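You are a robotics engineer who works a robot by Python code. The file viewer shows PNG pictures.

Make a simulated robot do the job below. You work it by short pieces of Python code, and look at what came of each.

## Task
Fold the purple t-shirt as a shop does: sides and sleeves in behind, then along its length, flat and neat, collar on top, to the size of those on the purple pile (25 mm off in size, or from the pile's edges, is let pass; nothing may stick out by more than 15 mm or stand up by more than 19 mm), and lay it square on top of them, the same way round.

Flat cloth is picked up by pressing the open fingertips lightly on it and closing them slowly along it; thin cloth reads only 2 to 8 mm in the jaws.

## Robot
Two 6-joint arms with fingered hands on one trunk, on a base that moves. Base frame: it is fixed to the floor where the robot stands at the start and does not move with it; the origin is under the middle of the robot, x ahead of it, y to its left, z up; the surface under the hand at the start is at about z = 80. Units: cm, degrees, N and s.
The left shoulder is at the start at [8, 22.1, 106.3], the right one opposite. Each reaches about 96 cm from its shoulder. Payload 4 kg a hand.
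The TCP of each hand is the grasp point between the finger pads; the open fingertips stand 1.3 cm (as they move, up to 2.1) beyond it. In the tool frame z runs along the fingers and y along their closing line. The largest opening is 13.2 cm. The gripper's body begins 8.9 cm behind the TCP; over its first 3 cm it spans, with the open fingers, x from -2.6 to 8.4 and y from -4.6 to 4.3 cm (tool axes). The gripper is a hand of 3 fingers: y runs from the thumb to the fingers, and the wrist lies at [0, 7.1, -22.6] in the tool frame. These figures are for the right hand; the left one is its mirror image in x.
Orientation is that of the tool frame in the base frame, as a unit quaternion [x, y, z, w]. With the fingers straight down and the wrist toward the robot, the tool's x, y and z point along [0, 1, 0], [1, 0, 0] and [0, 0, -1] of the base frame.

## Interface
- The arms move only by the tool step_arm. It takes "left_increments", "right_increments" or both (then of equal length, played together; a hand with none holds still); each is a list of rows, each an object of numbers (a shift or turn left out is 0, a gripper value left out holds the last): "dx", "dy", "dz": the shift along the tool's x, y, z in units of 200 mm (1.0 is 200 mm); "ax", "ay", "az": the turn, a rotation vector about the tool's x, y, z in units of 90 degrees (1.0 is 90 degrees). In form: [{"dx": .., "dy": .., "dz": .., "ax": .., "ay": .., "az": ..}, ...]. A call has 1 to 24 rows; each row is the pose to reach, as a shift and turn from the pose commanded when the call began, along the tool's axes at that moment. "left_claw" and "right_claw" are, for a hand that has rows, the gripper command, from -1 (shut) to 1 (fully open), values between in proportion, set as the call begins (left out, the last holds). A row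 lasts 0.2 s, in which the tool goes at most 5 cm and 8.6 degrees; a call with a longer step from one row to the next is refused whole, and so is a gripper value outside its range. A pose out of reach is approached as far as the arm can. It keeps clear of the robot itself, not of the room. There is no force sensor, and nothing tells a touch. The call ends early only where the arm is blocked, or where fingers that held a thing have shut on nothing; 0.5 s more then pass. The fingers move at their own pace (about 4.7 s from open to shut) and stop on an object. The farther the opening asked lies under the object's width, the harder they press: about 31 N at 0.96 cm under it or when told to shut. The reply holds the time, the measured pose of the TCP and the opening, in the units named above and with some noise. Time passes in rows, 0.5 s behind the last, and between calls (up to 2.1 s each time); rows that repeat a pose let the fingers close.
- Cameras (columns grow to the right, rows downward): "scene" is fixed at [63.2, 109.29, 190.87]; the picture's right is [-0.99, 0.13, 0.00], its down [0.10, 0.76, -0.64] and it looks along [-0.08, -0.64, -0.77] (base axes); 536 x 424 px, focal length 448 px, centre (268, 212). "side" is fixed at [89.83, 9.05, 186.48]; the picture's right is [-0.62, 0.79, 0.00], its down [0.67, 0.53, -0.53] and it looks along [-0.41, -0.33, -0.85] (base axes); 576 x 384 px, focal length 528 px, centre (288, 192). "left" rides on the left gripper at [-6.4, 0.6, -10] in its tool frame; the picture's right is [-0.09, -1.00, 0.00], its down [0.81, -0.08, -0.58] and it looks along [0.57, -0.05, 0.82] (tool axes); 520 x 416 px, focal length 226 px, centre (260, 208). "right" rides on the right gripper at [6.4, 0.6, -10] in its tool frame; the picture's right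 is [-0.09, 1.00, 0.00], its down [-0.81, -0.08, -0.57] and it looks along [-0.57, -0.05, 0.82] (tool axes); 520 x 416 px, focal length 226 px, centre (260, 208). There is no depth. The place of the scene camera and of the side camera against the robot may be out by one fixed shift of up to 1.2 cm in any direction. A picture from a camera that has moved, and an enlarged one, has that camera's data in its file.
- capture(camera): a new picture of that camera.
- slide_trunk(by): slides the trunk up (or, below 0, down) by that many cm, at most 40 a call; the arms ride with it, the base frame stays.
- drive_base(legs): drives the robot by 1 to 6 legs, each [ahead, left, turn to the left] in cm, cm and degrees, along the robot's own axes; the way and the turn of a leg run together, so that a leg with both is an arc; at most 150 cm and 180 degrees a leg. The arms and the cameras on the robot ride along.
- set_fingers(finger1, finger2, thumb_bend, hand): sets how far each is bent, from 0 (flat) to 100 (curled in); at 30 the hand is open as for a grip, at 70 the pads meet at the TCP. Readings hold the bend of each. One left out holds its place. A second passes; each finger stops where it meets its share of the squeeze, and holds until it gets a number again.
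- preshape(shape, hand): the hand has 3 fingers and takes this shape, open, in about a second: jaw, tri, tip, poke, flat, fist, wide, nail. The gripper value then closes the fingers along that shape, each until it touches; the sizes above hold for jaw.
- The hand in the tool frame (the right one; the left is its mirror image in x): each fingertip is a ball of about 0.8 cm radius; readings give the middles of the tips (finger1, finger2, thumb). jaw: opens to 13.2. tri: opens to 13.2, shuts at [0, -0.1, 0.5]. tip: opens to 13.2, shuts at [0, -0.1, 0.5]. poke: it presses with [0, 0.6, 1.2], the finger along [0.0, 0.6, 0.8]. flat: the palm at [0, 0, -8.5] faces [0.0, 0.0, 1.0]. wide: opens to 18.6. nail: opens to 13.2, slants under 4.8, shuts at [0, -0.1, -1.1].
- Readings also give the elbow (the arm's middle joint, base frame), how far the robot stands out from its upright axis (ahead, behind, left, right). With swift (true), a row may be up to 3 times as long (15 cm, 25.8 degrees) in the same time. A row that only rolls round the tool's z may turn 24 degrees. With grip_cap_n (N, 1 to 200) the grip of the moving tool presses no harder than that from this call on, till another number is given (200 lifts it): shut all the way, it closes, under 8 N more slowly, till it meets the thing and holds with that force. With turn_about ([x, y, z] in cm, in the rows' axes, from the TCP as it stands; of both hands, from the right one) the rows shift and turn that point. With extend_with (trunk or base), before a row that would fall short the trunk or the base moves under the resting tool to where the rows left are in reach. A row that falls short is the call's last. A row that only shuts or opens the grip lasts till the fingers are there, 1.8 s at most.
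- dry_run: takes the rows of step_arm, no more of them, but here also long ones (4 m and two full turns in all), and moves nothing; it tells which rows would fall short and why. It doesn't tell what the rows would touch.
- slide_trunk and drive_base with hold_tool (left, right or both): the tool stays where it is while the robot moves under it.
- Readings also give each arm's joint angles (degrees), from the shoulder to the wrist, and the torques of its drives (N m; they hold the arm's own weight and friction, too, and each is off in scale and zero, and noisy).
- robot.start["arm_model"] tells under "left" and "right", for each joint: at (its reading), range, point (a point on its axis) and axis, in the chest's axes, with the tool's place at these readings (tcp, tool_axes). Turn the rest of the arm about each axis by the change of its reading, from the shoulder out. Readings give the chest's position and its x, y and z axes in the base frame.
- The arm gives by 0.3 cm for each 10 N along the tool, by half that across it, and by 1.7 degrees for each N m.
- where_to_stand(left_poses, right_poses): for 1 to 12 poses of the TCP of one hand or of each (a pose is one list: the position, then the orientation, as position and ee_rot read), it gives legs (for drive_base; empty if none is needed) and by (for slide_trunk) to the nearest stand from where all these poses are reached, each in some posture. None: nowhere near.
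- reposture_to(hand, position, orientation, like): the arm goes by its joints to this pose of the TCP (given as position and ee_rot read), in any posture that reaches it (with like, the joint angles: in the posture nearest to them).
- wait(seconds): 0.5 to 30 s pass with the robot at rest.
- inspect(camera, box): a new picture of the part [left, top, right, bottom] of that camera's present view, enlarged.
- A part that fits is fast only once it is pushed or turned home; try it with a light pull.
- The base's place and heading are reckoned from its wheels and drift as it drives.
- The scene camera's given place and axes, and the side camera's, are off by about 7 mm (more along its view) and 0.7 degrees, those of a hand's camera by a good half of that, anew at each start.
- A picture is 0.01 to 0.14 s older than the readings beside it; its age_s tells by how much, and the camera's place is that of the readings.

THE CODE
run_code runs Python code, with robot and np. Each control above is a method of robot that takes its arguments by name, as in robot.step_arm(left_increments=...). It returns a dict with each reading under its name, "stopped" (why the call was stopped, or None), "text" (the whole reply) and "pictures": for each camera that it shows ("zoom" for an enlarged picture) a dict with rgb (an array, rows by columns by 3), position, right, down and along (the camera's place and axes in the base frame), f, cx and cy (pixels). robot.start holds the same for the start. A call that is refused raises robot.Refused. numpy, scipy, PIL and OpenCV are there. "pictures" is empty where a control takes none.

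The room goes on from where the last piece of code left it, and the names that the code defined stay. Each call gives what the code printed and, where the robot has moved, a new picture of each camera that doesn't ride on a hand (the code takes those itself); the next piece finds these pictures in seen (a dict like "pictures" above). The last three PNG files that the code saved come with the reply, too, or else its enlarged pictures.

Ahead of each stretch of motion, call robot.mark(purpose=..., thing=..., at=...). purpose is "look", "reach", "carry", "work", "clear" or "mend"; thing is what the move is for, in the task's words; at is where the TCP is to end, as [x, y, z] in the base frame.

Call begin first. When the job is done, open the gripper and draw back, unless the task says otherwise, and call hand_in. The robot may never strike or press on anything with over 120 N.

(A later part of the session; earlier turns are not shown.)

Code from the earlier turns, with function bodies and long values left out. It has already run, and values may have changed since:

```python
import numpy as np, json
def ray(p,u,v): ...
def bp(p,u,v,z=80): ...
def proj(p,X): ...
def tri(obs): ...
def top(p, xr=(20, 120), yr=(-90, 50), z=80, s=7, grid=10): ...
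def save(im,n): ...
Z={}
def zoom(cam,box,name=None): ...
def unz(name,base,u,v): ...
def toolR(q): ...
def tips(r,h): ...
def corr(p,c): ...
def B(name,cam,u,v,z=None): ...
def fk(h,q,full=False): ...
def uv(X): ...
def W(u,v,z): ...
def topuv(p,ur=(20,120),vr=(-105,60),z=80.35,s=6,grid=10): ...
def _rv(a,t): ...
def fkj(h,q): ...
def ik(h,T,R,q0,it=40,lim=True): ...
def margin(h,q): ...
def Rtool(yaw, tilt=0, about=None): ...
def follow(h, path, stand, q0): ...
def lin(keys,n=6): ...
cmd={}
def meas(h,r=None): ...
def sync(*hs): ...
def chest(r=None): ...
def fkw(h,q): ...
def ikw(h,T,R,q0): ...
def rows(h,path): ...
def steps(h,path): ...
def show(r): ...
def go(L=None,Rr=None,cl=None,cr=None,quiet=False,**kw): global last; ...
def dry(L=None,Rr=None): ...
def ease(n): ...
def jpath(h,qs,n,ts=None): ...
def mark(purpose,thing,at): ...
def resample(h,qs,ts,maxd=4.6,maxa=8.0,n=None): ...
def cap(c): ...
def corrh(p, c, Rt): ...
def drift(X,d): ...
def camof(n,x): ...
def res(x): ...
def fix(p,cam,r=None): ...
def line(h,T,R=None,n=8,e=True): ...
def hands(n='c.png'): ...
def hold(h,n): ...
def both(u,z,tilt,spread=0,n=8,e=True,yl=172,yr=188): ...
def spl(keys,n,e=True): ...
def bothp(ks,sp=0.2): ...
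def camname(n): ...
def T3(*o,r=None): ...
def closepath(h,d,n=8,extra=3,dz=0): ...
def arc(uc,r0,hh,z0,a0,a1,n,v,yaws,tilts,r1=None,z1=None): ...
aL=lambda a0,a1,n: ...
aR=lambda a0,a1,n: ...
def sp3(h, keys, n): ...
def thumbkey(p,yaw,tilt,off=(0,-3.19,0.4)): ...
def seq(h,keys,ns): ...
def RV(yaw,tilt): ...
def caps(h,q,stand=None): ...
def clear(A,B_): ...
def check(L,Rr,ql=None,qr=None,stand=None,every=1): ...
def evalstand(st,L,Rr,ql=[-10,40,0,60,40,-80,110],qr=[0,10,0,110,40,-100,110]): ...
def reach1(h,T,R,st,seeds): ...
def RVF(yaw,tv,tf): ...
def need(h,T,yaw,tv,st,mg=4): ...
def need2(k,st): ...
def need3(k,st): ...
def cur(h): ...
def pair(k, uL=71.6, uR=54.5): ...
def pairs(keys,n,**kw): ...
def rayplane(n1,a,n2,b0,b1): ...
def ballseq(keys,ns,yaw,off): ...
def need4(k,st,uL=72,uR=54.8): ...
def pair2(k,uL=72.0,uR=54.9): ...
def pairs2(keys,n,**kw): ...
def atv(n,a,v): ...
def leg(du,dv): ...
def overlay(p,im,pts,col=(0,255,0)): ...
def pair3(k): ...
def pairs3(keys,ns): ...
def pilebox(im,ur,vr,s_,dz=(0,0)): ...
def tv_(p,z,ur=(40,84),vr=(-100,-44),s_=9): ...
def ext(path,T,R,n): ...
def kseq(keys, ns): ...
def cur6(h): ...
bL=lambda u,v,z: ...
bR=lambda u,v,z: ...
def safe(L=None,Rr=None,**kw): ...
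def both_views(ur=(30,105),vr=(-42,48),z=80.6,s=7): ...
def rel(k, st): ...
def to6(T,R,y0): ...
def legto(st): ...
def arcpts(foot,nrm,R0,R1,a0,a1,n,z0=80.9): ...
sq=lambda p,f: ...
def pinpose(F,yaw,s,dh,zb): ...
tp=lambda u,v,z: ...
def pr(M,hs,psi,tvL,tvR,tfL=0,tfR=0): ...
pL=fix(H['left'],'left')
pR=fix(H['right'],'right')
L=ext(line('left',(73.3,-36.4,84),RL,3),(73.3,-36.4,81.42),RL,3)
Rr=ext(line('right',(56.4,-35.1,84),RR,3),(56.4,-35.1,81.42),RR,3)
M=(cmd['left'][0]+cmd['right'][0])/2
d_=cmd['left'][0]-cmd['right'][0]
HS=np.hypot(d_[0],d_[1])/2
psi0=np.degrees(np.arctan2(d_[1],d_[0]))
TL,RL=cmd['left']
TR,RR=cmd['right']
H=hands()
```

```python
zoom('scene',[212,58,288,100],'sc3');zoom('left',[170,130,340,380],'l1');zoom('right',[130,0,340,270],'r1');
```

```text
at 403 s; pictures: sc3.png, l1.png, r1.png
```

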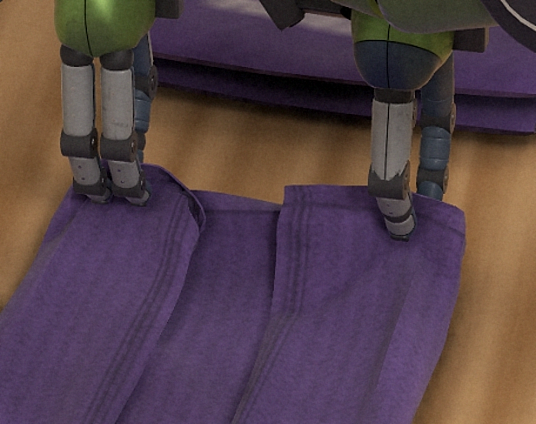

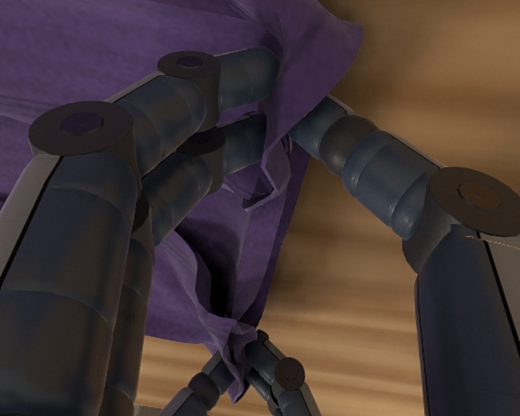

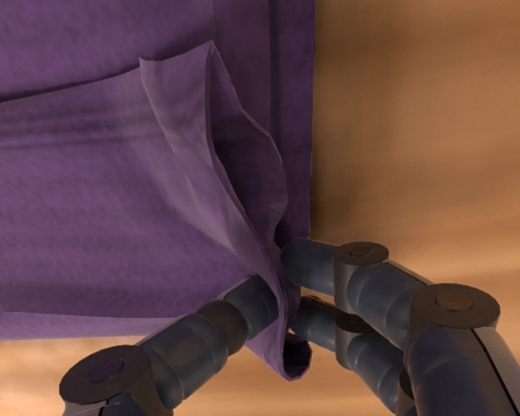

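```python
print(rayplane('sc3',(240,198),'sd3',(222,173),(300,137)))
print(rayplane('r1',(314,100),'sd3',(222,173),(300,137)),rayplane('r1',(311,225),'sd3',(222,173),(300,137)))
print(rayplane('l1',(290,215),'sd3',(222,173),(300,137)),rayplane('l1',(307,152),'sd3',(222,173),(300,137)))
print(T3(('sc3',285,186),('sd3',299,131)))
```

```text
[ 66.3 -35.5  84.2]
[ 61.9 -36.5  81.8] [ 58.2 -35.8  82.2]
[ 66.3 -36.9  82. ] [ 70.  -37.5  81.9]
(array([ 63.32, -34.38,  85.99]), array([0.05, 0.05]))
at 403 s; pictures: none, as the robot has not moved
```

```python
mark('mend','purple t-shirt',(73.5,-35.5,81.6))
TL,RL=cmd['left'];TR,RR=cmd['right']
L=line('left',(73.35,-36.2,82.8),n=3);Rr=line('right',(56.4,-34.9,82.8),n=3)
safe(L=L,Rr=Rr,quiet=True)
safe(L=hold('left',2)+line('left',(73.35,-36.2,84),n=2),Rr=hold('right',2)+line('right',(56.4,-34.9,84),n=2),cl=-0.27,cr=-0.27)
H=hands();zoom('side',[110,140,260,260],'sd3');
```

```text
t 405.8 stopped None chest [ 23.  -30.1 150.2] [14.27, -34.43, -24.8]
left [ 73.36 -36.04  83.94] err [ 0.01  0.16 -0.06] 0.3 gap 4.91 bend [55.0, 55.0, 55.0] tips [[-1.27, 3.25, 0.41], [1.19, 3.15, 0.41], [0.05, -3.39, 0.44]] 
   q [-18.9, 11.8, 0.0, 72.8, 32.0, -73.5, 107.3] tq [-0.35, 13.03, 0.03, 6.45, 0.28, 0.15, 0.08]
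right [ 56.35 -34.77  84.01] err [-0.05  0.13  0.01] 0.2 gap 4.94 bend [55.0, 55.0, 55.0] tips [[1.21, 3.34, 0.61], [-1.16, 3.29, 0.51], [0.01, -3.41, 0.45]] 
   q [-28.8, -11.1, 0.0, 96.3, 43.0, -69.6, 104.9] tq [1.02, 4.06, -0.28, 5.68, 0.38, -0.03, 0.22]
at 406 s; pictures: scene, side, c.png, sd3.png
```

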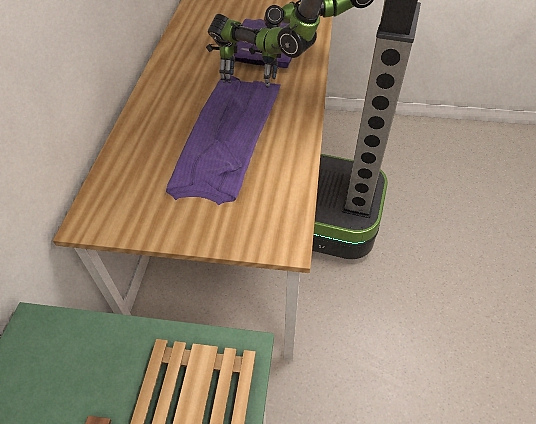

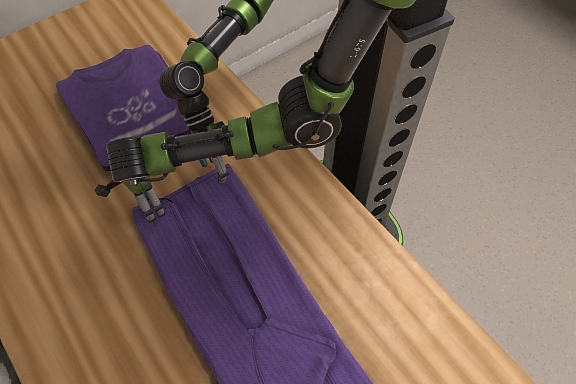

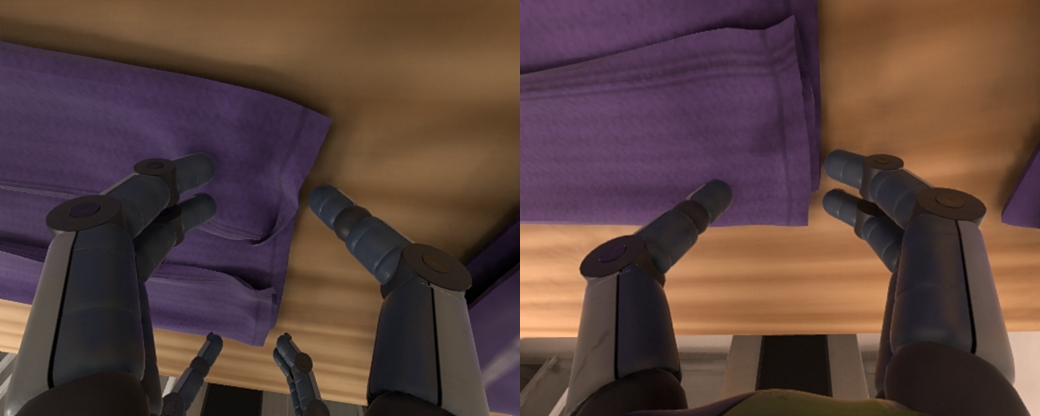

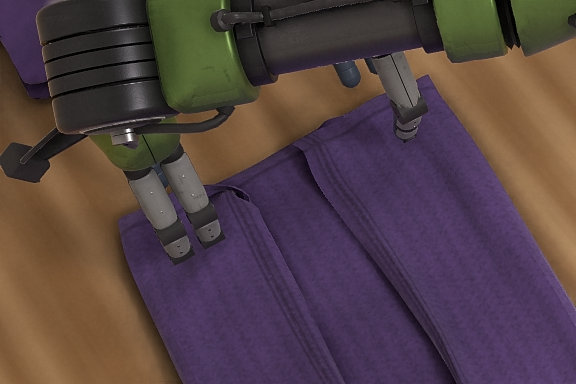

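```python
H=hands()
pL=fix(H['left'],'left');pR=fix(H['right'],'right')
eL=[uv(bp(pL,x,y,80.5)) for x,y in((331,120),(312,170),(298,205),(288,250))];eR=[uv(bp(pR,x,y,80.4)) for x,y in((301,175),(301,110),(299,40))];print(np.round(eL,1),np.round(eR,1))
def ppose(h,P,yaw,s,zin,zout,inner):
    # P: place of the inner ball(s); inner='f' or 't'; s: spacing of the ball middles; zin,zout: heights of their middles
    y=np.array([np.cos(np.radians(yaw)),np.sin(np.radians(yaw)),0]);d=y if inner=='f' else -y
    dz=zin-zout+(0.1 if inner=='f' else -0.1)
    R=Rtool(yaw,np.degrees(np.arcsin(np.clip(dz/s,-.6,.6))),about=d)
    off=np.array([0,s/2-0.05,0.5]) if inner=='f' else np.array([0,-s/2-0.05,0.4])
    return np.array([P[0],P[1],zin])-R@off,R
vL=np.interp(73.3,[e[0] for e in eL[::-1]],[e[1] for e in eL[::-1]]);vR=np.interp(56.4,[e[0] for e in eR],[e[1] for e in eR]);print(vL,vR)
PLi=(73.3+0.6,vL+5.9);PRi=(56.4+0.6,vR+5.9)
a=ppose('left',PLi,84,6.55,81.22,80.66,'f');b=ppose('right',PRi,264,6.55,81.22,80.66,'t');print(a[0],b[0])
safe(L=line('left',*a,n=3),Rr=line('right',*b,n=3))
H=hands()
```

```text
[[ 76.7 -39.5]
 [ 73.6 -38.9]
 [ 70.9 -38.2]
 [ 66.4 -37.8]] [[ 55.3 -37.2]
 [ 59.3 -37.6]
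 [ 62.5 -37.8]]
-38.78107173486733 -37.313426261180346
[ 73.55934511 -36.12218655  81.39249338] [ 56.65036464 -34.73998448  81.38550091]
t 407.0 stopped None chest [ 22.8 -30.1 150.2] [14.26, -34.43, -24.8]
left [ 73.59 -36.09  81.73] err [0.03 0.03 0.34] 0.6 gap 4.86 bend [55.0, 55.0, 55.0] tips [[-1.27, 3.25, 0.41], [1.19, 3.15, 0.41], [0.02, -3.28, 0.3]] 
   q [-18.2, 12.6, 0.0, 67.6, 34.2, -69.1, 103.2] tq [0.91, 10.97, 0.13, 3.55, -0.42, 0.54, -0.19]
right [ 56.59 -34.61  81.58] err [-0.06  0.13  0.19] 0.2 gap 4.97 bend [55.0, 55.0, 55.0] tips [[1.21, 3.34, 0.61], [-1.16, 3.29, 0.51], [0.0, -3.24, 0.45]] 
   q [-29.4, -9.8, 0.0, 91.0, 43.3, -66.1, 102.4] tq [0.27, 3.14, 0.05, 3.72, 0.26, 0.32, -0.04]
at 407 s; pictures: scene, side, c.png
```

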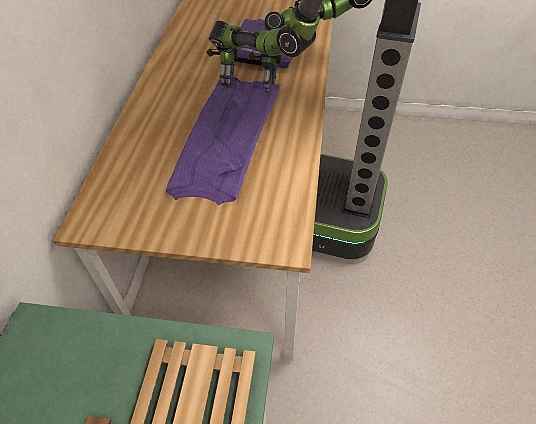

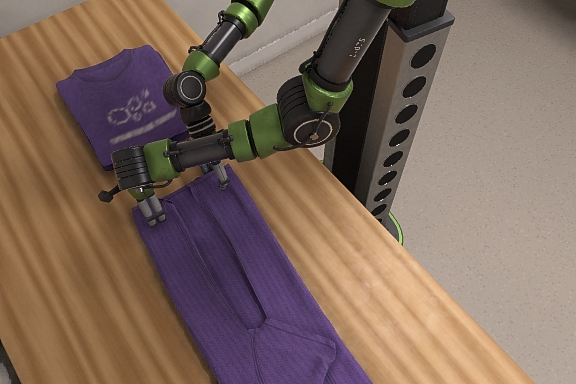

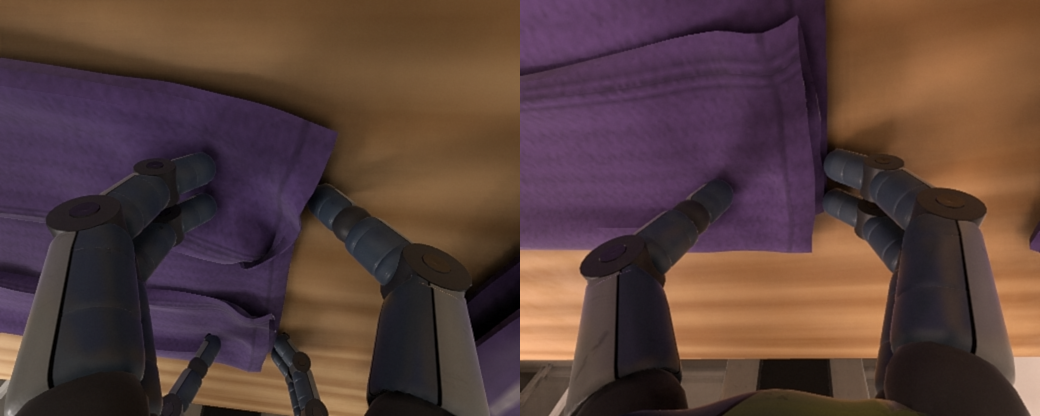

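```python
n=12;ss=[max(2.1,6.55-0.52*(i+1)) for i in range(n)]
L=[ppose('left',PLi,84,s_,81.32,80.82,'f') for s_ in ss];Rr=[ppose('right',PRi,264,s_,81.24,80.72,'t') for s_ in ss]
check(L,Rr,every=11)
safe(L=L,Rr=Rr,cl=-1,cr=-1)
mark('work','purple t-shirt',(69.5,15,84))
TL,RL=cmd['left'];TR,RR=cmd['right']
safe(L=line('left',TL+[-0.2,-2,3.5],n=3),Rr=line('right',TR+[-0.2,-2,3.6],n=3))
H=hands();zoom('side',[110,140,260,260],'sd3');zoom('scene',[212,58,288,100],'sc3');
```

```text
[ 73.6 -35.9  81.5] [-18.  13.  66.  34. -69. 103.] 0.0 [-29.  -9.  90.  43. -66. 102.] 0.0 clr 3.7 elb [ 45. -16. 115.] [ 24. -54. 113.]
[ 73.8 -34.   81.5] [-21.  15.  65.  23. -71. 109.] 0.0 [-28.  -9.  88.  53. -64.  96.] 0.0 clr 3.7 elb [ 46. -17. 115.] [ 24. -54. 113.]
t 410.1 stopped None chest [ 22.9 -30.2 150.2] [14.27, -34.43, -24.8]
left [ 73.93 -33.98  81.74] err [ 0.15 -0.    0.23] 0.5 gap 0.0 bend [71.0, 71.0, 68.0] tips [[-1.21, 0.59, 0.5], [1.22, 0.52, 0.58], [-0.07, -1.12, 0.44]] 
   q [-21.0, 13.9, 0.0, 66.9, 22.4, -71.2, 109.8] tq [0.36, 10.44, 0.43, 4.03, -0.04, 0.09, 0.09]
right [ 56.94 -32.49  81.58] err [0.06 0.07 0.17] 0.3 gap 0.29 bend [69.0, 68.0, 70.0] tips [[1.23, 1.09, 0.45], [-1.23, 1.22, 0.42], [0.0, -1.01, 0.34]] 
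   q [-28.3, -9.6, 0.0, 88.7, 52.3, -64.1, 96.4] tq [-0.18, 2.58, -0.44, 3.47, 0.28, 0.08, 0.11]
t 411.4 stopped None chest [ 23.  -30.2 150.2] [14.27, -34.43, -24.8]
left [ 73.63 -35.85  85.03] err [0.04 0.13 0.02] 0.4 gap 0.0 bend [71.0, 71.0, 69.0] tips [[-1.2, 0.52, 0.61], [1.22, 0.52, 0.58], [-0.04, -0.75, 0.32]] 
   q [-23.3, 13.9, 0.0, 72.5, 21.3, -75.8, 114.2] tq [-0.66, 13.94, 0.06, 6.57, 0.2, 0.17, 0.07]
right [ 56.68 -34.4   85.01] err [-0.    0.16 -0.  ] 0.2 gap 0.26 bend [69.0, 68.0, 70.0] tips [[1.18, 1.01, 0.48], [-1.23, 1.22, 0.42], [0.0, -1.01, 0.34]] 
   q [-24.9, -12.2, 0.0, 96.9, 50.9, -70.2, 98.9] tq [0.67, 3.44, 0.35, 6.03, 0.4, -0.1, 0.23]
at 412 s; pictures: scene, side, c.png, sd3.png, sc3.png
```

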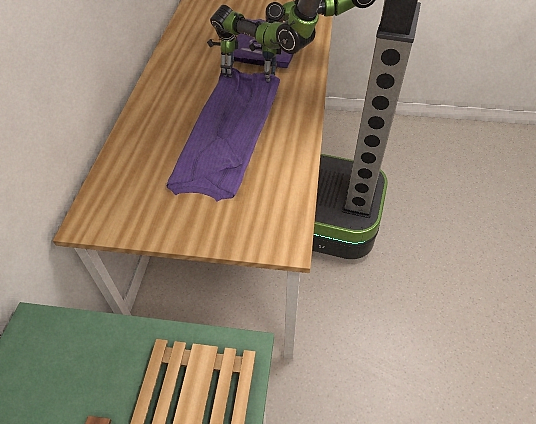

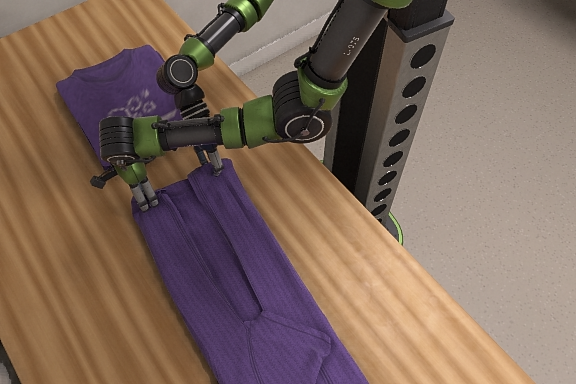

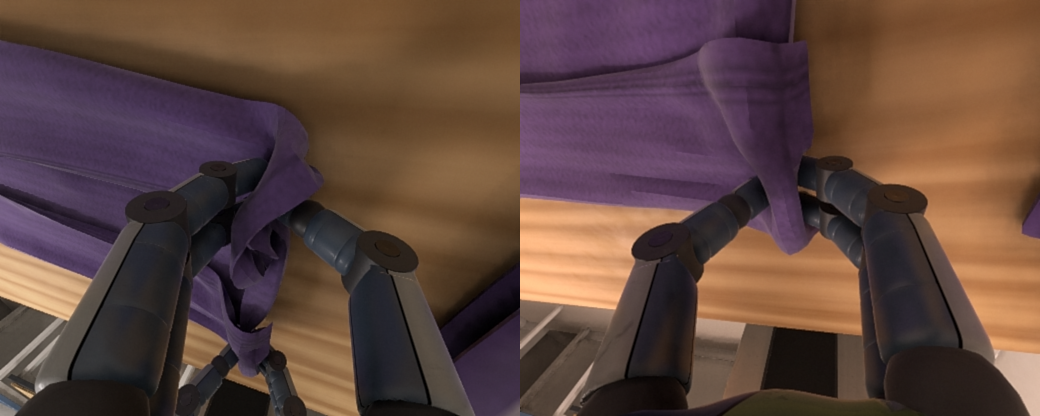

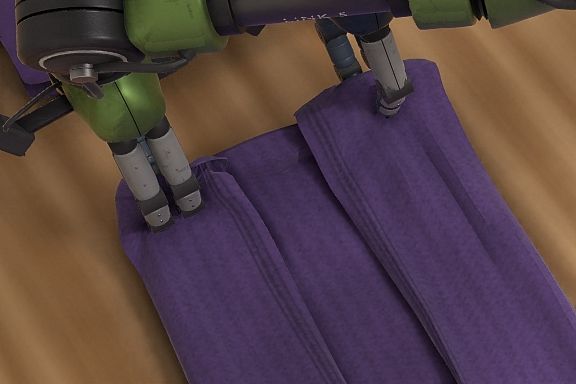

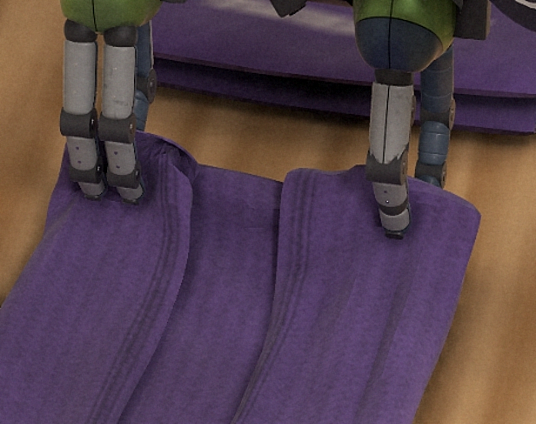

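```python
Z['lH']=H['left'];Z['rH']=H['right']
print(rayplane('lH',(285,255),'sd3',(215,155),(297,125)),rayplane('lH',(277,295),'sd3',(215,155),(297,125)),rayplane('rH',(275,20),'sd3',(215,155),(297,125)))
zoom('left',[190,90,350,380],'l1');
```

```text
[ 69.9 -37.3  84.8] [ 64.4 -36.8  83.8] [ 63.6 -36.4  84.1]
at 412 s; pictures: l1.png
```

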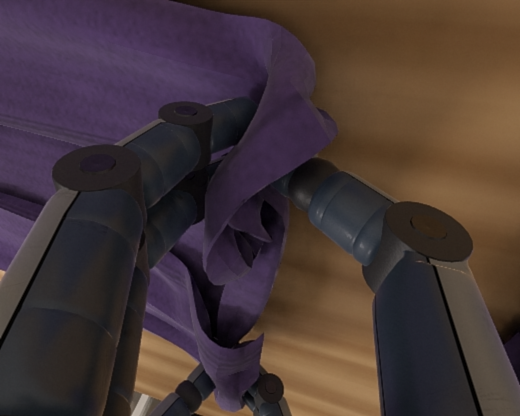

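```python
M=(cmd['left'][0]+cmd['right'][0])/2;d_=cmd['left'][0]-cmd['right'][0];HS=np.hypot(d_[0],d_[1])/2;psi0=np.degrees(np.arctan2(d_[1],d_[0]));print(M,HS,psi0,np.round(cur6('left'),1),np.round(cur6('right'),1))
p1=pairs3([(M[0],M[1],M[2],psi0,-16,-12,0),(64.4,-42,91,-5.5,-12,-10,0),(64.2,-44,104,-5.8,-3,-3,0)],[6,7])
check(**p1,every=3)
safe(**p1)
zoom('scene',[150,20,310,215],'sc2');zoom('side',[100,80,400,384],'sd1')
a=topuv(fix(Z['sc2'],'scene'),ur=(45,92),vr=(-42,36),z=80.7,s=12,grid=5);save(a,'t.png')
```

```text
[ 65.13193785 -35.27053536  85.01268075] 8.482363074371927 -4.772142282919447 [ 73.6 -36.   85.   83.7 -16.5   1.8] [ 56.7 -34.6  85.  263.9 -11.5   1.2]
[ 73.4 -37.5  85.7] [-24.  15.  72.  22. -75. 116.] 0.0 [-21. -13.  98.  52. -75.  97.] 0.0 clr 3.7 elb [ 46. -17. 115.] [ 22. -54. 113.]
[ 73.  -41.3  88.6] [-28.  17.  74.  23. -77. 120.] 0.0 [-15. -15. 105.  50. -82.  97.] 0.0 clr 3.7 elb [ 46. -19. 115.] [ 21. -54. 113.]
[ 72.8 -43.3  92.4] [-28.  18.  79.  24. -81. 123.] 0.0 [-12. -15. 112.  49. -89. 100.] 0.0 clr 3.7 elb [ 46. -19. 116.] [ 20. -54. 113.]
[ 72.7 -44.4  97.6] [-28.  18.  87.  27. -86. 125.] 0.0 [-12. -14. 121.  46. -96. 107.] 0.0 clr 3.7 elb [ 46. -19. 116.] [ 21. -54. 113.]
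[ 72.6 -44.9 104. ] [-27.  19.  96.  31. -93. 129.] 0.0 [ -14.  -11.  130.   44. -105.  117.] 0.0 clr 3.7 elb [ 47. -19. 116.] [ 23. -54. 113.]
t 415.1 stopped None chest [ 23.  -30.2 150.2] [14.27, -34.43, -24.8]
left [ 72.68 -44.66 103.99] err [ 0.04  0.2  -0.01] 0.2 gap 0.0 bend [71.0, 71.0, 69.0] tips [[-1.2, 0.52, 0.61], [1.22, 0.52, 0.58], [-0.04, -0.75, 0.32]] 
   q [-26.8, 18.7, 0.0, 96.5, 30.9, -93.2, 129.2] tq [0.71, 16.29, -0.18, 7.01, 0.49, 0.42, 0.0]
right [ 55.73 -42.95 104.  ] err [-0.03  0.19  0.  ] 0.3 gap 0.26 bend [69.0, 67.0, 70.0] tips [[1.18, 1.01, 0.48], [-1.24, 1.27, 0.6], [0.02, -0.85, 0.36]] 
   q [-14.7, -11.1, 0.0, 130.8, 43.8, -104.9, 117.7] tq [0.3, 3.39, 0.18, 5.1, 0.44, 0.01, 0.24]
at 416 s; pictures: scene, side, sc2.png, sd1.png, t.png
```

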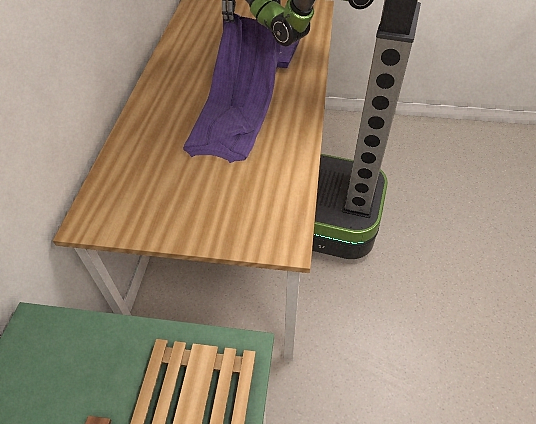

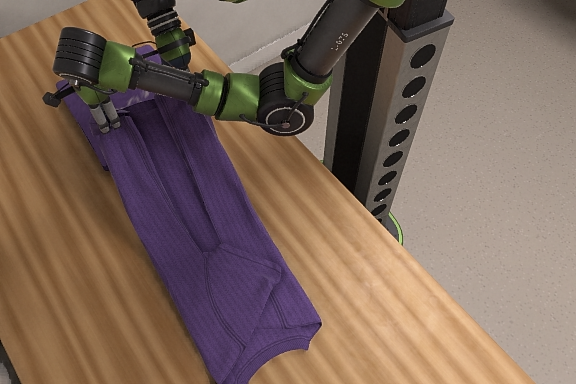

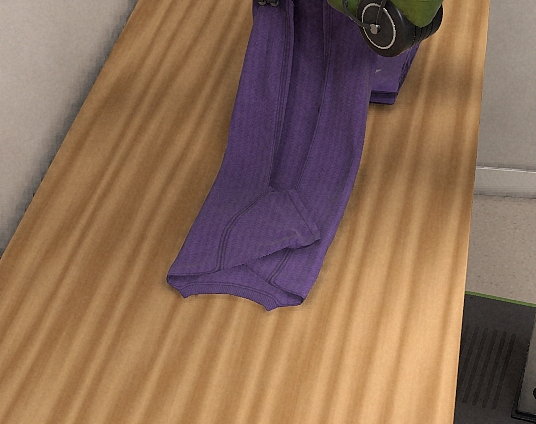

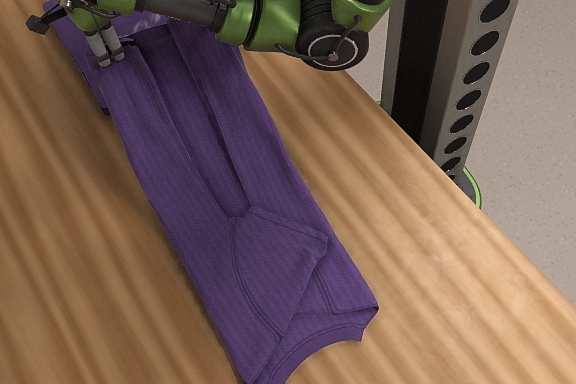

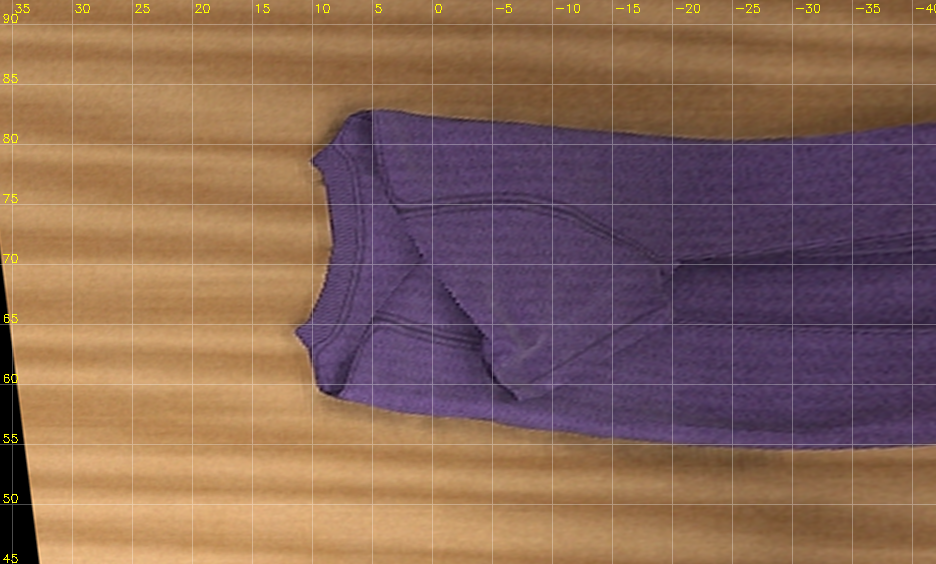

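```python
p1=pairs3([(64.2,-44,104,-5.8,-3,-3,0),(64.6,-43.6,98.5,-6.3,3,2,0)],[3])
safe(**p1,quiet=True)
last=robot.drive_base(legs=[leg(3.4,28.6)]);sync();show(last)
zoom('scene',[150,60,310,190],'sc2');zoom('side',[100,150,400,384],'sd1')
a=topuv(fix(Z['sc2'],'scene'),ur=(45,92),vr=(-42,20),z=80.7,s=12,grid=5);save(a,'t.png')
```

```text
t 419.8 stopped None chest [ 26.3  -2.  150.2] [24.89, -7.77, -24.9]
left [ 76.33 -16.03  98.47] err [0. 0. 0.] 0.0 gap 0.0 bend [71.0, 71.0, 69.0] tips [[-1.19, 0.48, 0.56], [1.16, 0.54, 0.44], [-0.04, -0.75, 0.32]] 
   q [-23.8, 14.8, 0.0, 91.4, 37.2, -84.0, 121.2] tq [0.91, 13.64, -0.04, 7.01, 0.48, 0.36, 0.03]
right [ 59.42 -14.13  98.52] err [0. 0. 0.] 0.0 gap 0.26 bend [68.0, 67.0, 70.0] tips [[1.18, 1.06, 0.48], [-1.24, 1.27, 0.6], [0.02, -0.85, 0.36]] 
   q [-19.4, -12.5, 0.0, 123.5, 36.6, -97.3, 114.9] tq [-0.21, 3.25, -0.04, 6.17, 0.34, 0.15, 0.18]
at 420 s; pictures: scene, side, sc2.png, sd1.png, t.png
```

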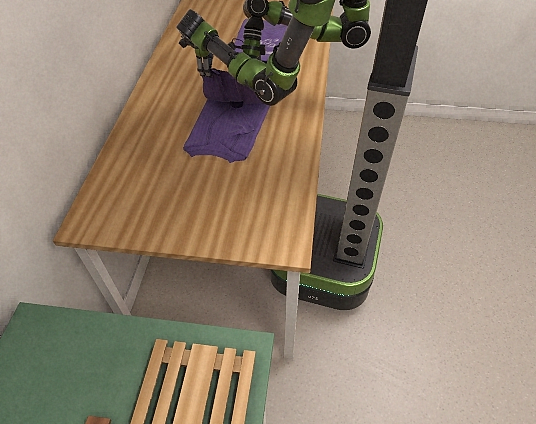

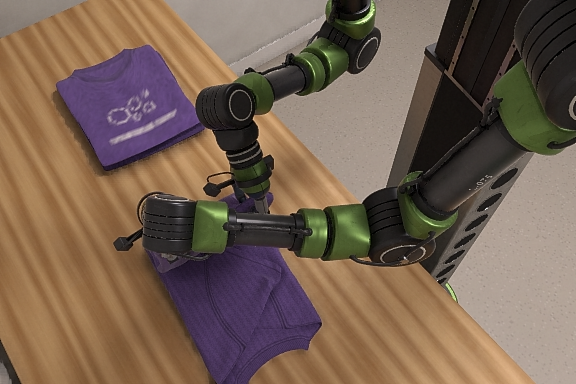

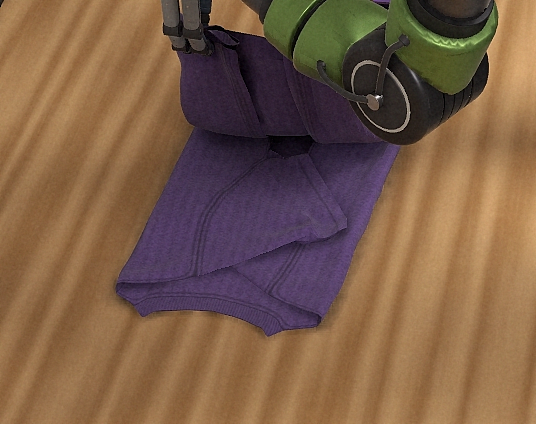

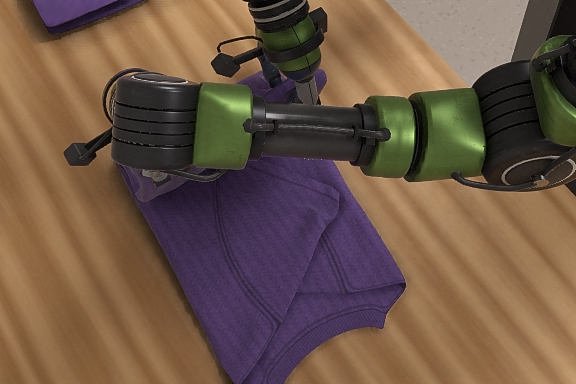

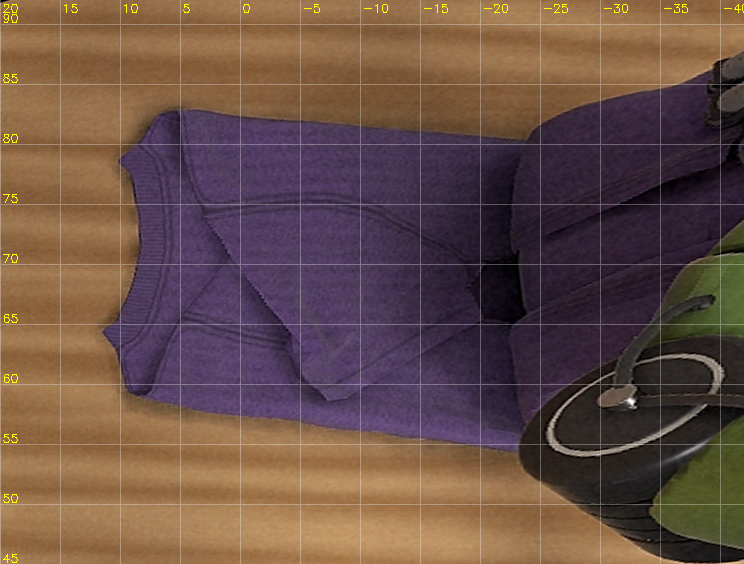

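```python
M=(cmd['left'][0]+cmd['right'][0])/2;print(M)
p2=pairs3([(M[0],M[1],M[2],-6.4,3,2,0),(68.8,-7,93,-6.5,12,9,0),(69.6,-0.5,87,-6.5,20,16,0),(69.85,1.6,84.6,-6.5,23,18,0)],[5,5,3])
check(**p2,every=3)
safe(**p2)
H=hands();zoom('scene',[170,90,290,180],'sc2');zoom('side',[130,170,350,384],'sd1')
```

```text
[ 67.87336903 -15.08020229  98.495     ]
[ 76.5 -14.3  97.4] [-21.  13.  91.  40. -84. 118.] 0.0 [-24. -11. 121.  34. -94. 117.] 0.0 clr 3.7 elb [ 48.  12. 115.] [ 26. -26. 113.]
[77.1 -9.4 94.1] [-13.   9.  90.  48. -83. 107.] 0.0 [-35.  -8. 113.  27. -87. 124.] 0.0 clr 3.7 elb [ 47.  15. 114.] [ 29. -26. 112.]
[77.6 -5.1 90.5] [ -4.   7.  84.  55. -84.  96.] 0.0 [-43.  -3. 102.  21. -81. 129.] 0.0 clr 3.8 elb [ 46.  16. 114.] [ 32. -24. 112.]
[78.  -1.5 87. ] [  2.   7.  76.  61. -86.  85.] 0.0 [-49.   3.  90.  17. -76. 133.] 0.0 clr 3.8 elb [ 46.  17. 114.] [ 34. -22. 113.]
[78.3  0.6 84.6] [  7.   9.  68.  63. -87.  77.] 0.0 [-52.   6.  81.  15. -72. 135.] 0.0 clr 2.7 elb [ 48.  18. 114.] [ 36. -20. 113.]
t 424.1 stopped None chest [ 26.4  -1.3 150.2] [24.71, -8.0, -25.0]
left [78.38  0.83 84.6 ] err [0.1  0.19 0.  ] 0.4 gap 0.0 bend [71.0, 71.0, 69.0] tips [[-1.19, 0.48, 0.56], [1.16, 0.54, 0.44], [-0.04, -0.75, 0.32]] 
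   q [6.3, 8.6, 0.0, 69.1, 63.3, -86.6, 77.5] tq [-0.11, 12.2, 0.06, 6.22, 0.76, 0.01, -0.07]
right [61.5   2.76 84.55] err [ 0.08  0.2  -0.05] 0.4 gap 0.29 bend [68.0, 66.0, 72.0] tips [[1.26, 1.18, 0.57], [-1.26, 1.39, 0.64], [0.05, -0.82, 0.3]] 
   q [-51.7, 5.9, 0.0, 82.1, 14.9, -71.9, 135.4] tq [0.11, 8.33, -0.03, 5.75, 0.14, 0.02, 0.09]
at 424 s; pictures: scene, side, c.png, sc2.png, sd1.png
```

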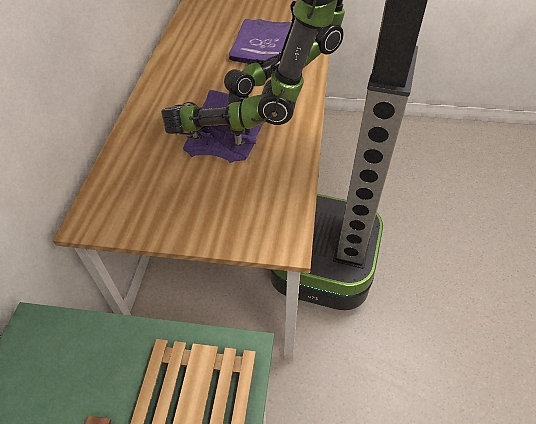

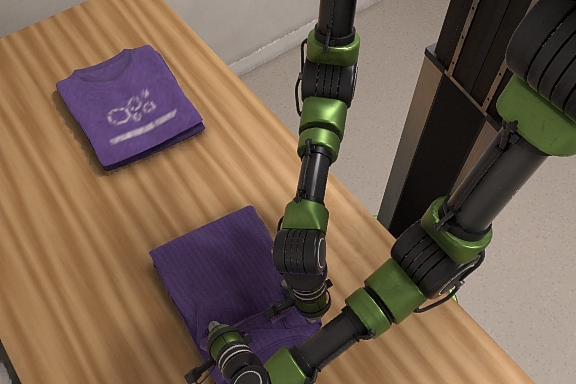

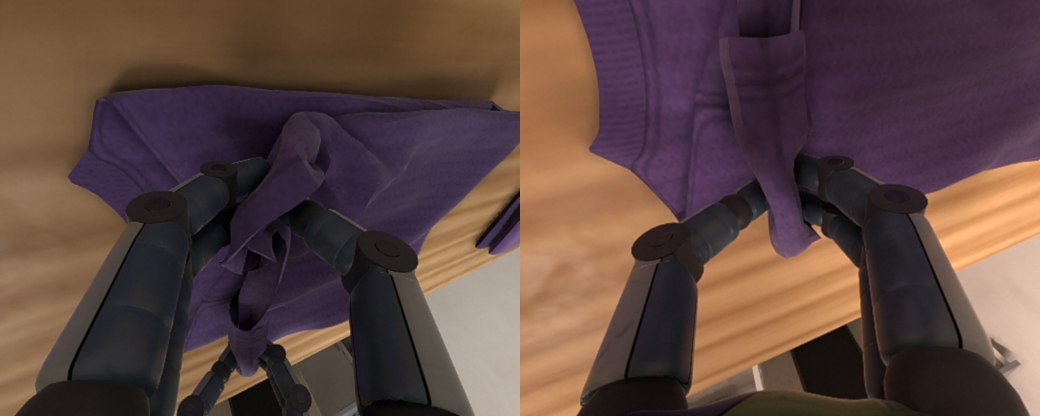

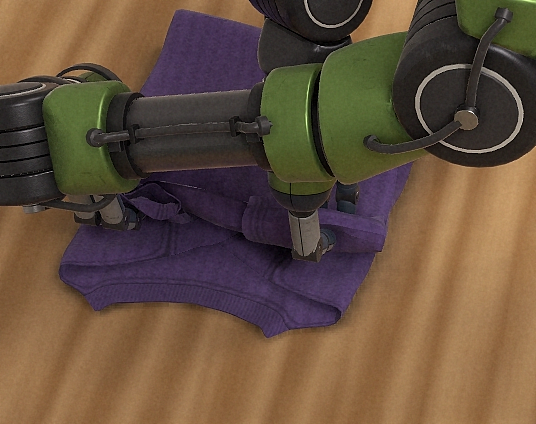

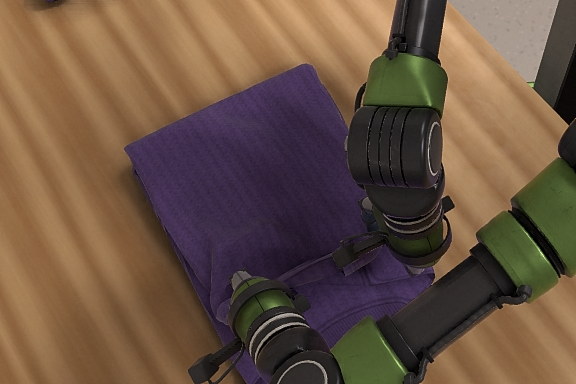

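```python
print(T3(('sd1',124,148),('sc2',177,9)))
a=topuv(fix(Z['sd1'],'side'),ur=(48,90),vr=(-34,18),z=81.7,s=12,grid=5);b=topuv(fix(Z['sc2'],'scene'),ur=(48,90),vr=(-34,18),z=81.0,s=12,grid=5);save(np.hstack([a,b]),'t.png')
```

```text
(array([ 79.37, -25.09,  84.3 ]), array([0.02, 0.02]))
at 424 s; pictures: t.png
```

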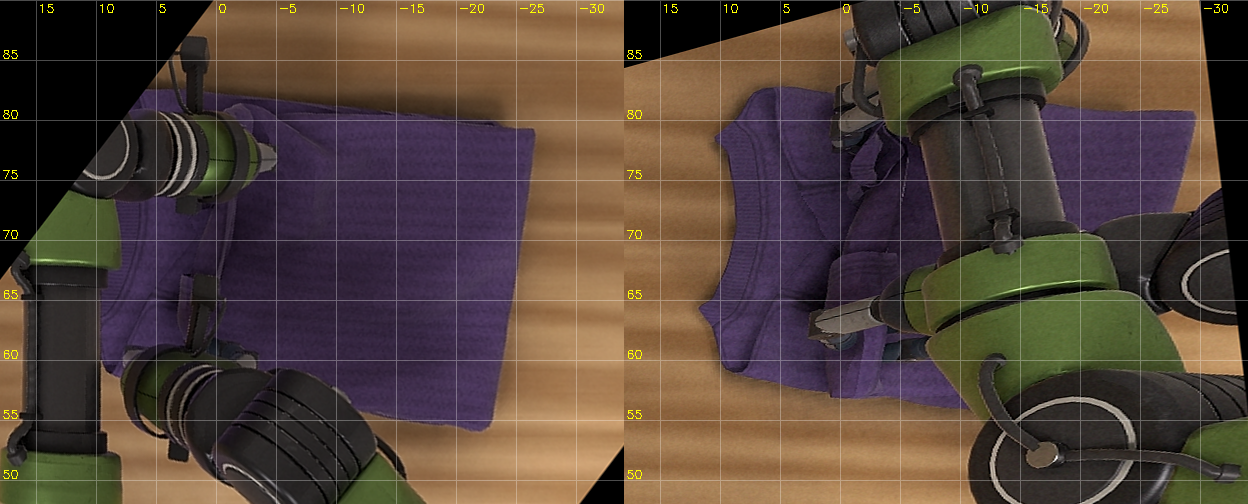

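```python
p3=pairs3([(69.85,1.6,84.6,-6.5,23,18,0),(70.05,3.3,83.7,-6.5,24,18,0)],[3])
check(**p3,every=3)
safe(**p3,quiet=True)
mark('clear','purple t-shirt',(70,2,89))
p4=pairs3([(70.05,3.3,83.7,-6.5,24,18,0),(70.25,5.0,84.6,-6.5,22,14,0),(70.1,3.5,89,-6.5,10,6,0)],[3,4])
check(**p4,every=3)
safe(**p4,cl=-0.35,cr=-0.35)
H=hands();zoom('scene',[170,110,270,180],'sc2');zoom('side',[130,170,350,384],'sd1')
```

```text
[78.3  1.2 84.3] [  7.   9.  67.  63. -87.  77.] 0.0 [-52.   6.  81.  15. -71. 135.] 0.0 clr 2.7 elb [ 48.  18. 114.] [ 36. -19. 113.]
[78.5  2.3 83.7] [  9.  10.  65.  64. -88.  74.] 0.0 [-53.   8.  78.  15. -70. 136.] 0.0 clr 2.4 elb [ 48.  19. 114.] [ 37. -18. 114.]
[78.6  3.2 83.8] [ 10.  10.  65.  63. -89.  74.] 0.0 [-53.   8.  77.  16. -69. 136.] 0.0 clr 2.5 elb [ 48.  19. 114.] [ 37. -18. 114.]
[78.7  4.  85.3] [  9.   9.  71.  60. -90.  78.] 0.0 [-52.   7.  82.  19. -68. 135.] 0.0 clr 3.3 elb [ 47.  19. 114.] [ 36. -19. 113.]
[78.5  2.5 89. ] [  3.   6.  84.  50. -90.  91.] 0.0 [-48.   2.  93.  25. -72. 132.] 0.0 clr 3.8 elb [ 46.  18. 113.] [ 34. -21. 113.]
t 427.4 stopped None chest [ 26.4  -1.4 150.2] [24.71, -8.0, -25.0]
left [78.59  2.7  88.97] err [ 0.06  0.16 -0.03] 0.5 gap 4.32 bend [57.0, 57.0, 57.0] tips [[-1.19, 3.0, 0.49], [1.21, 2.97, 0.51], [-0.04, -3.11, 0.38]] 
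   q [3.0, 6.0, 0.0, 84.9, 50.3, -89.6, 91.0] tq [0.28, 11.92, 0.0, 6.64, 0.71, -0.03, 0.0]
right [61.79  4.7  88.93] err [ 0.12  0.24 -0.07] 0.4 gap 4.42 bend [57.0, 57.0, 56.0] tips [[1.23, 3.02, 0.51], [-1.26, 3.02, 0.48], [0.06, -3.11, 0.31]] 
   q [-48.9, 2.0, 0.0, 93.3, 24.1, -71.3, 132.3] tq [0.07, 7.81, 0.1, 6.21, 0.11, 0.38, 0.18]
at 427 s; pictures: scene, side, c.png, sc2.png, sd1.png
```

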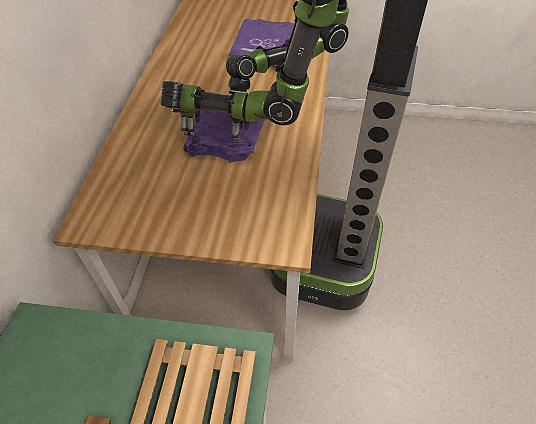

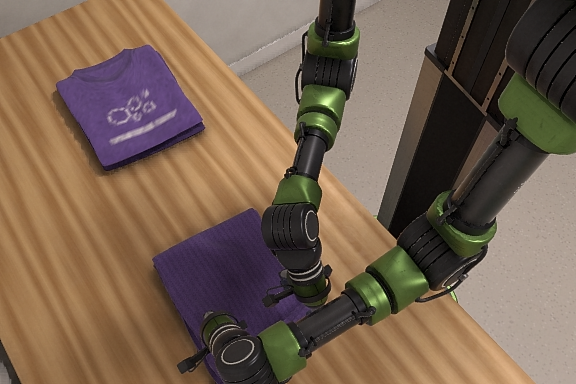

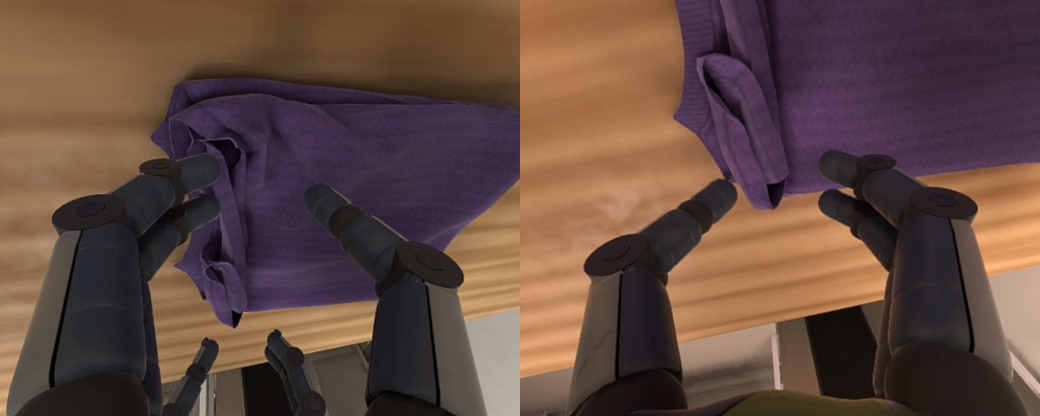

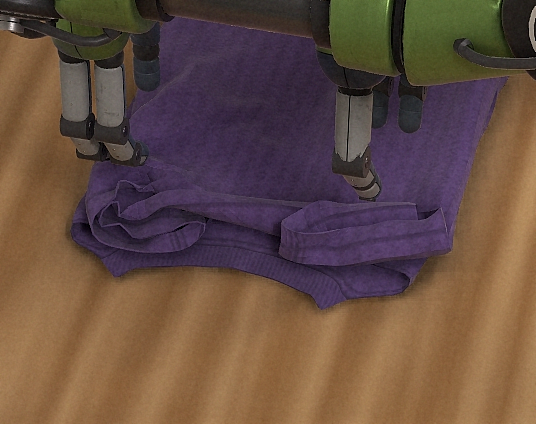

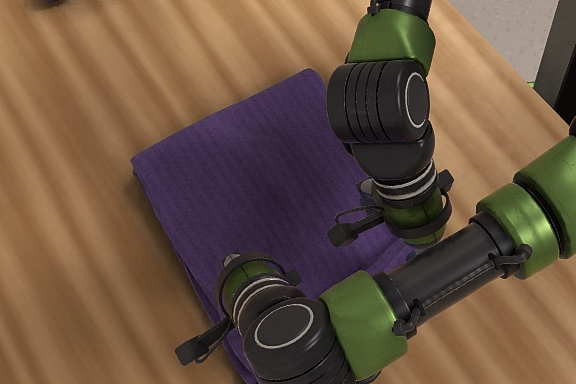

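```python
Z['lH']=H['left'];Z['rH']=H['right']
print('near corner top',T3(('rH',250,209),('lH',235,328),('sc2',452,250)))
print('near flap inner',T3(('rH',180,56),('lH',207,262),('sc2',281,222)))
print('far corner',T3(('lH',170,118),('sc2',88,215)))
print('far main',T3(('lH',222,138),('sc2',118,182)))
print('sh far',T3(('lH',178,86),('sc2',72,228)),'sh near',T3(('lH',204,296),('sc2',408,288)))
print('tips',T3(('lH',151,134),('sc2',116,277)),T3(('rH',153,117),('lH',175,264),('sc2',325,309)))
zoom('left',[140,60,340,240],'l1');zoom('right',[140,20,340,230],'r1');
```

```text
near corner top (array([56.31,  5.89, 82.85]), array([0.45, 1.11, 0.85]))
near flap inner (array([68.23,  6.96, 83.54]), array([0.31, 0.27, 0.52]))
far corner (array([81.27,  7.22, 83.12]), array([0.37, 0.37]))
far main (array([79.89,  4.12, 83.37]), array([0.36, 0.36]))
sh far (array([82.81,  6.62, 81.27]), array([0.35, 0.35])) sh near (array([59.09,  8.79, 80.6 ]), array([0.05, 0.05]))
tips (array([79.34,  9.51, 79.78]), array([0.43, 0.43])) (array([64.9 , 11.12, 79.99]), array([0.49, 0.18, 0.64]))
at 427 s; pictures: l1.png, r1.png
```

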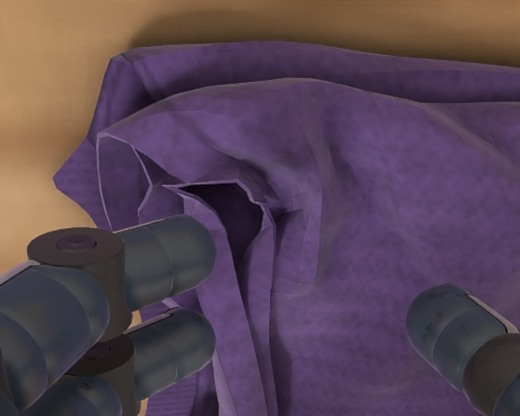

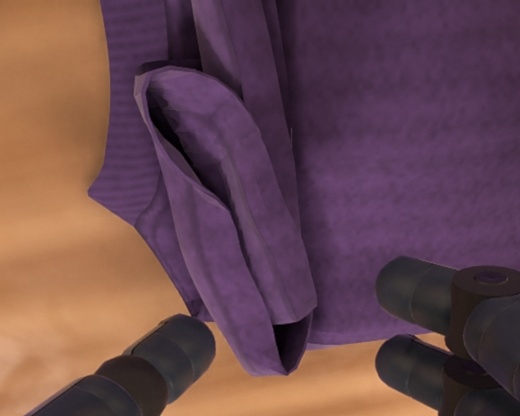

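```python
mark('work','purple t-shirt',(71.5,13,83.5))
oL=np.array([0,-3.11,0.38]);oR=np.array([0,3.02,0.5])
Rl=RVF(83,-16,0);Rr_=RVF(263,-16,0)
bL=lambda u,v,z:(np.array([u,v,z])-Rl@oL,Rl)
bR=lambda u,v,z:(np.array([u,v,z])-Rr_@oR,Rr_)
L=ext(line('left',*bL(78.0,-1.0,85.3),5),*bL(78.0,-0.7,82.75),3);Rr=ext(line('right',*bR(60.6,1.0,85.3),5),*bR(60.6,1.3,82.75),3)
L=ext(ext(L,*bL(79.0,4.5,82.55),5),*bL(80.0,9.5,82.3),5);Rr=ext(ext(Rr,*bR(62.0,6.3,82.55),5),*bR(63.2,11.3,82.3),5)
L=ext(L,*bL(80.3,9.8,86.5),3);Rr=ext(Rr,*bR(62.8,11.5,86.5),3)
check(L,Rr,every=4)
safe(L=L,Rr=Rr)
H=hands();zoom('scene',[170,110,270,180],'sc2');zoom('side',[130,170,350,384],'sd1')
```

```text
[78.5  2.4 88.6] [  0.   7.  84.  46. -89.  93.] 0.0 [-47.   0.  94.  28. -69. 129.] 0.0 clr 3.8 elb [ 46.  18. 113.] [ 33. -22. 113.]
[78.4  1.9 86.5] [-12.  10.  80.  24. -86. 105.] 0.0 [-37.  -6.  92.  53. -61. 108.] 0.0 clr 4.3 elb [ 47.  15. 114.] [ 30. -25. 112.]
[78.5  3.  83.9] [-10.  10.  75.  24. -82. 101.] 0.0 [-39.  -4.  86.  55. -57. 105.] 0.0 clr 4.2 elb [ 48.  15. 114.] [ 31. -24. 112.]
[79.4  7.4 83.8] [ -4.  10.  76.  24. -84.  96.] 0.0 [-43.   1.  80.  54. -53. 108.] 0.0 clr 3.9 elb [ 48.  16. 114.] [ 34. -22. 113.]
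[80.2 11.6 83.6] [  1.  10.  76.  24. -86.  91.] 0.0 [-48.   6.  73.  54. -49. 110.] 0.0 clr 3.7 elb [ 48.  17. 114.] [ 36. -20. 113.]
[80.7 12.7 87.7] [  3.   9.  83.  24. -94.  92.] 0.0 [-49.   5.  81.  48. -53. 118.] 0.0 clr 3.8 elb [ 48.  18. 114.] [ 36. -20. 113.]
t 432.2 stopped None chest [ 26.4  -1.3 150.2] [24.71, -8.0, -25.0]
left [80.78 12.91 87.65] err [ 0.1   0.25 -0.07] 0.5 gap 4.37 bend [57.0, 57.0, 57.0] tips [[-1.19, 3.0, 0.49], [1.21, 2.97, 0.51], [-0.07, -3.0, 0.38]] 
   q [3.2, 8.8, 0.0, 83.8, 24.6, -93.7, 92.2] tq [-0.4, 11.46, 0.0, 6.85, 0.2, -0.05, 0.12]
right [63.3  14.48 87.61] err [ 0.13  0.23 -0.2 ] 0.6 gap 4.42 bend [57.0, 57.0, 56.0] tips [[1.23, 3.02, 0.51], [-1.26, 3.02, 0.48], [0.06, -3.11, 0.31]] 
   q [-49.4, 5.6, 0.0, 81.2, 47.7, -52.4, 118.3] tq [0.63, 9.35, -0.1, 6.09, 0.3, 0.19, 0.14]
at 432 s; pictures: scene, side, c.png, sc2.png, sd1.png
```

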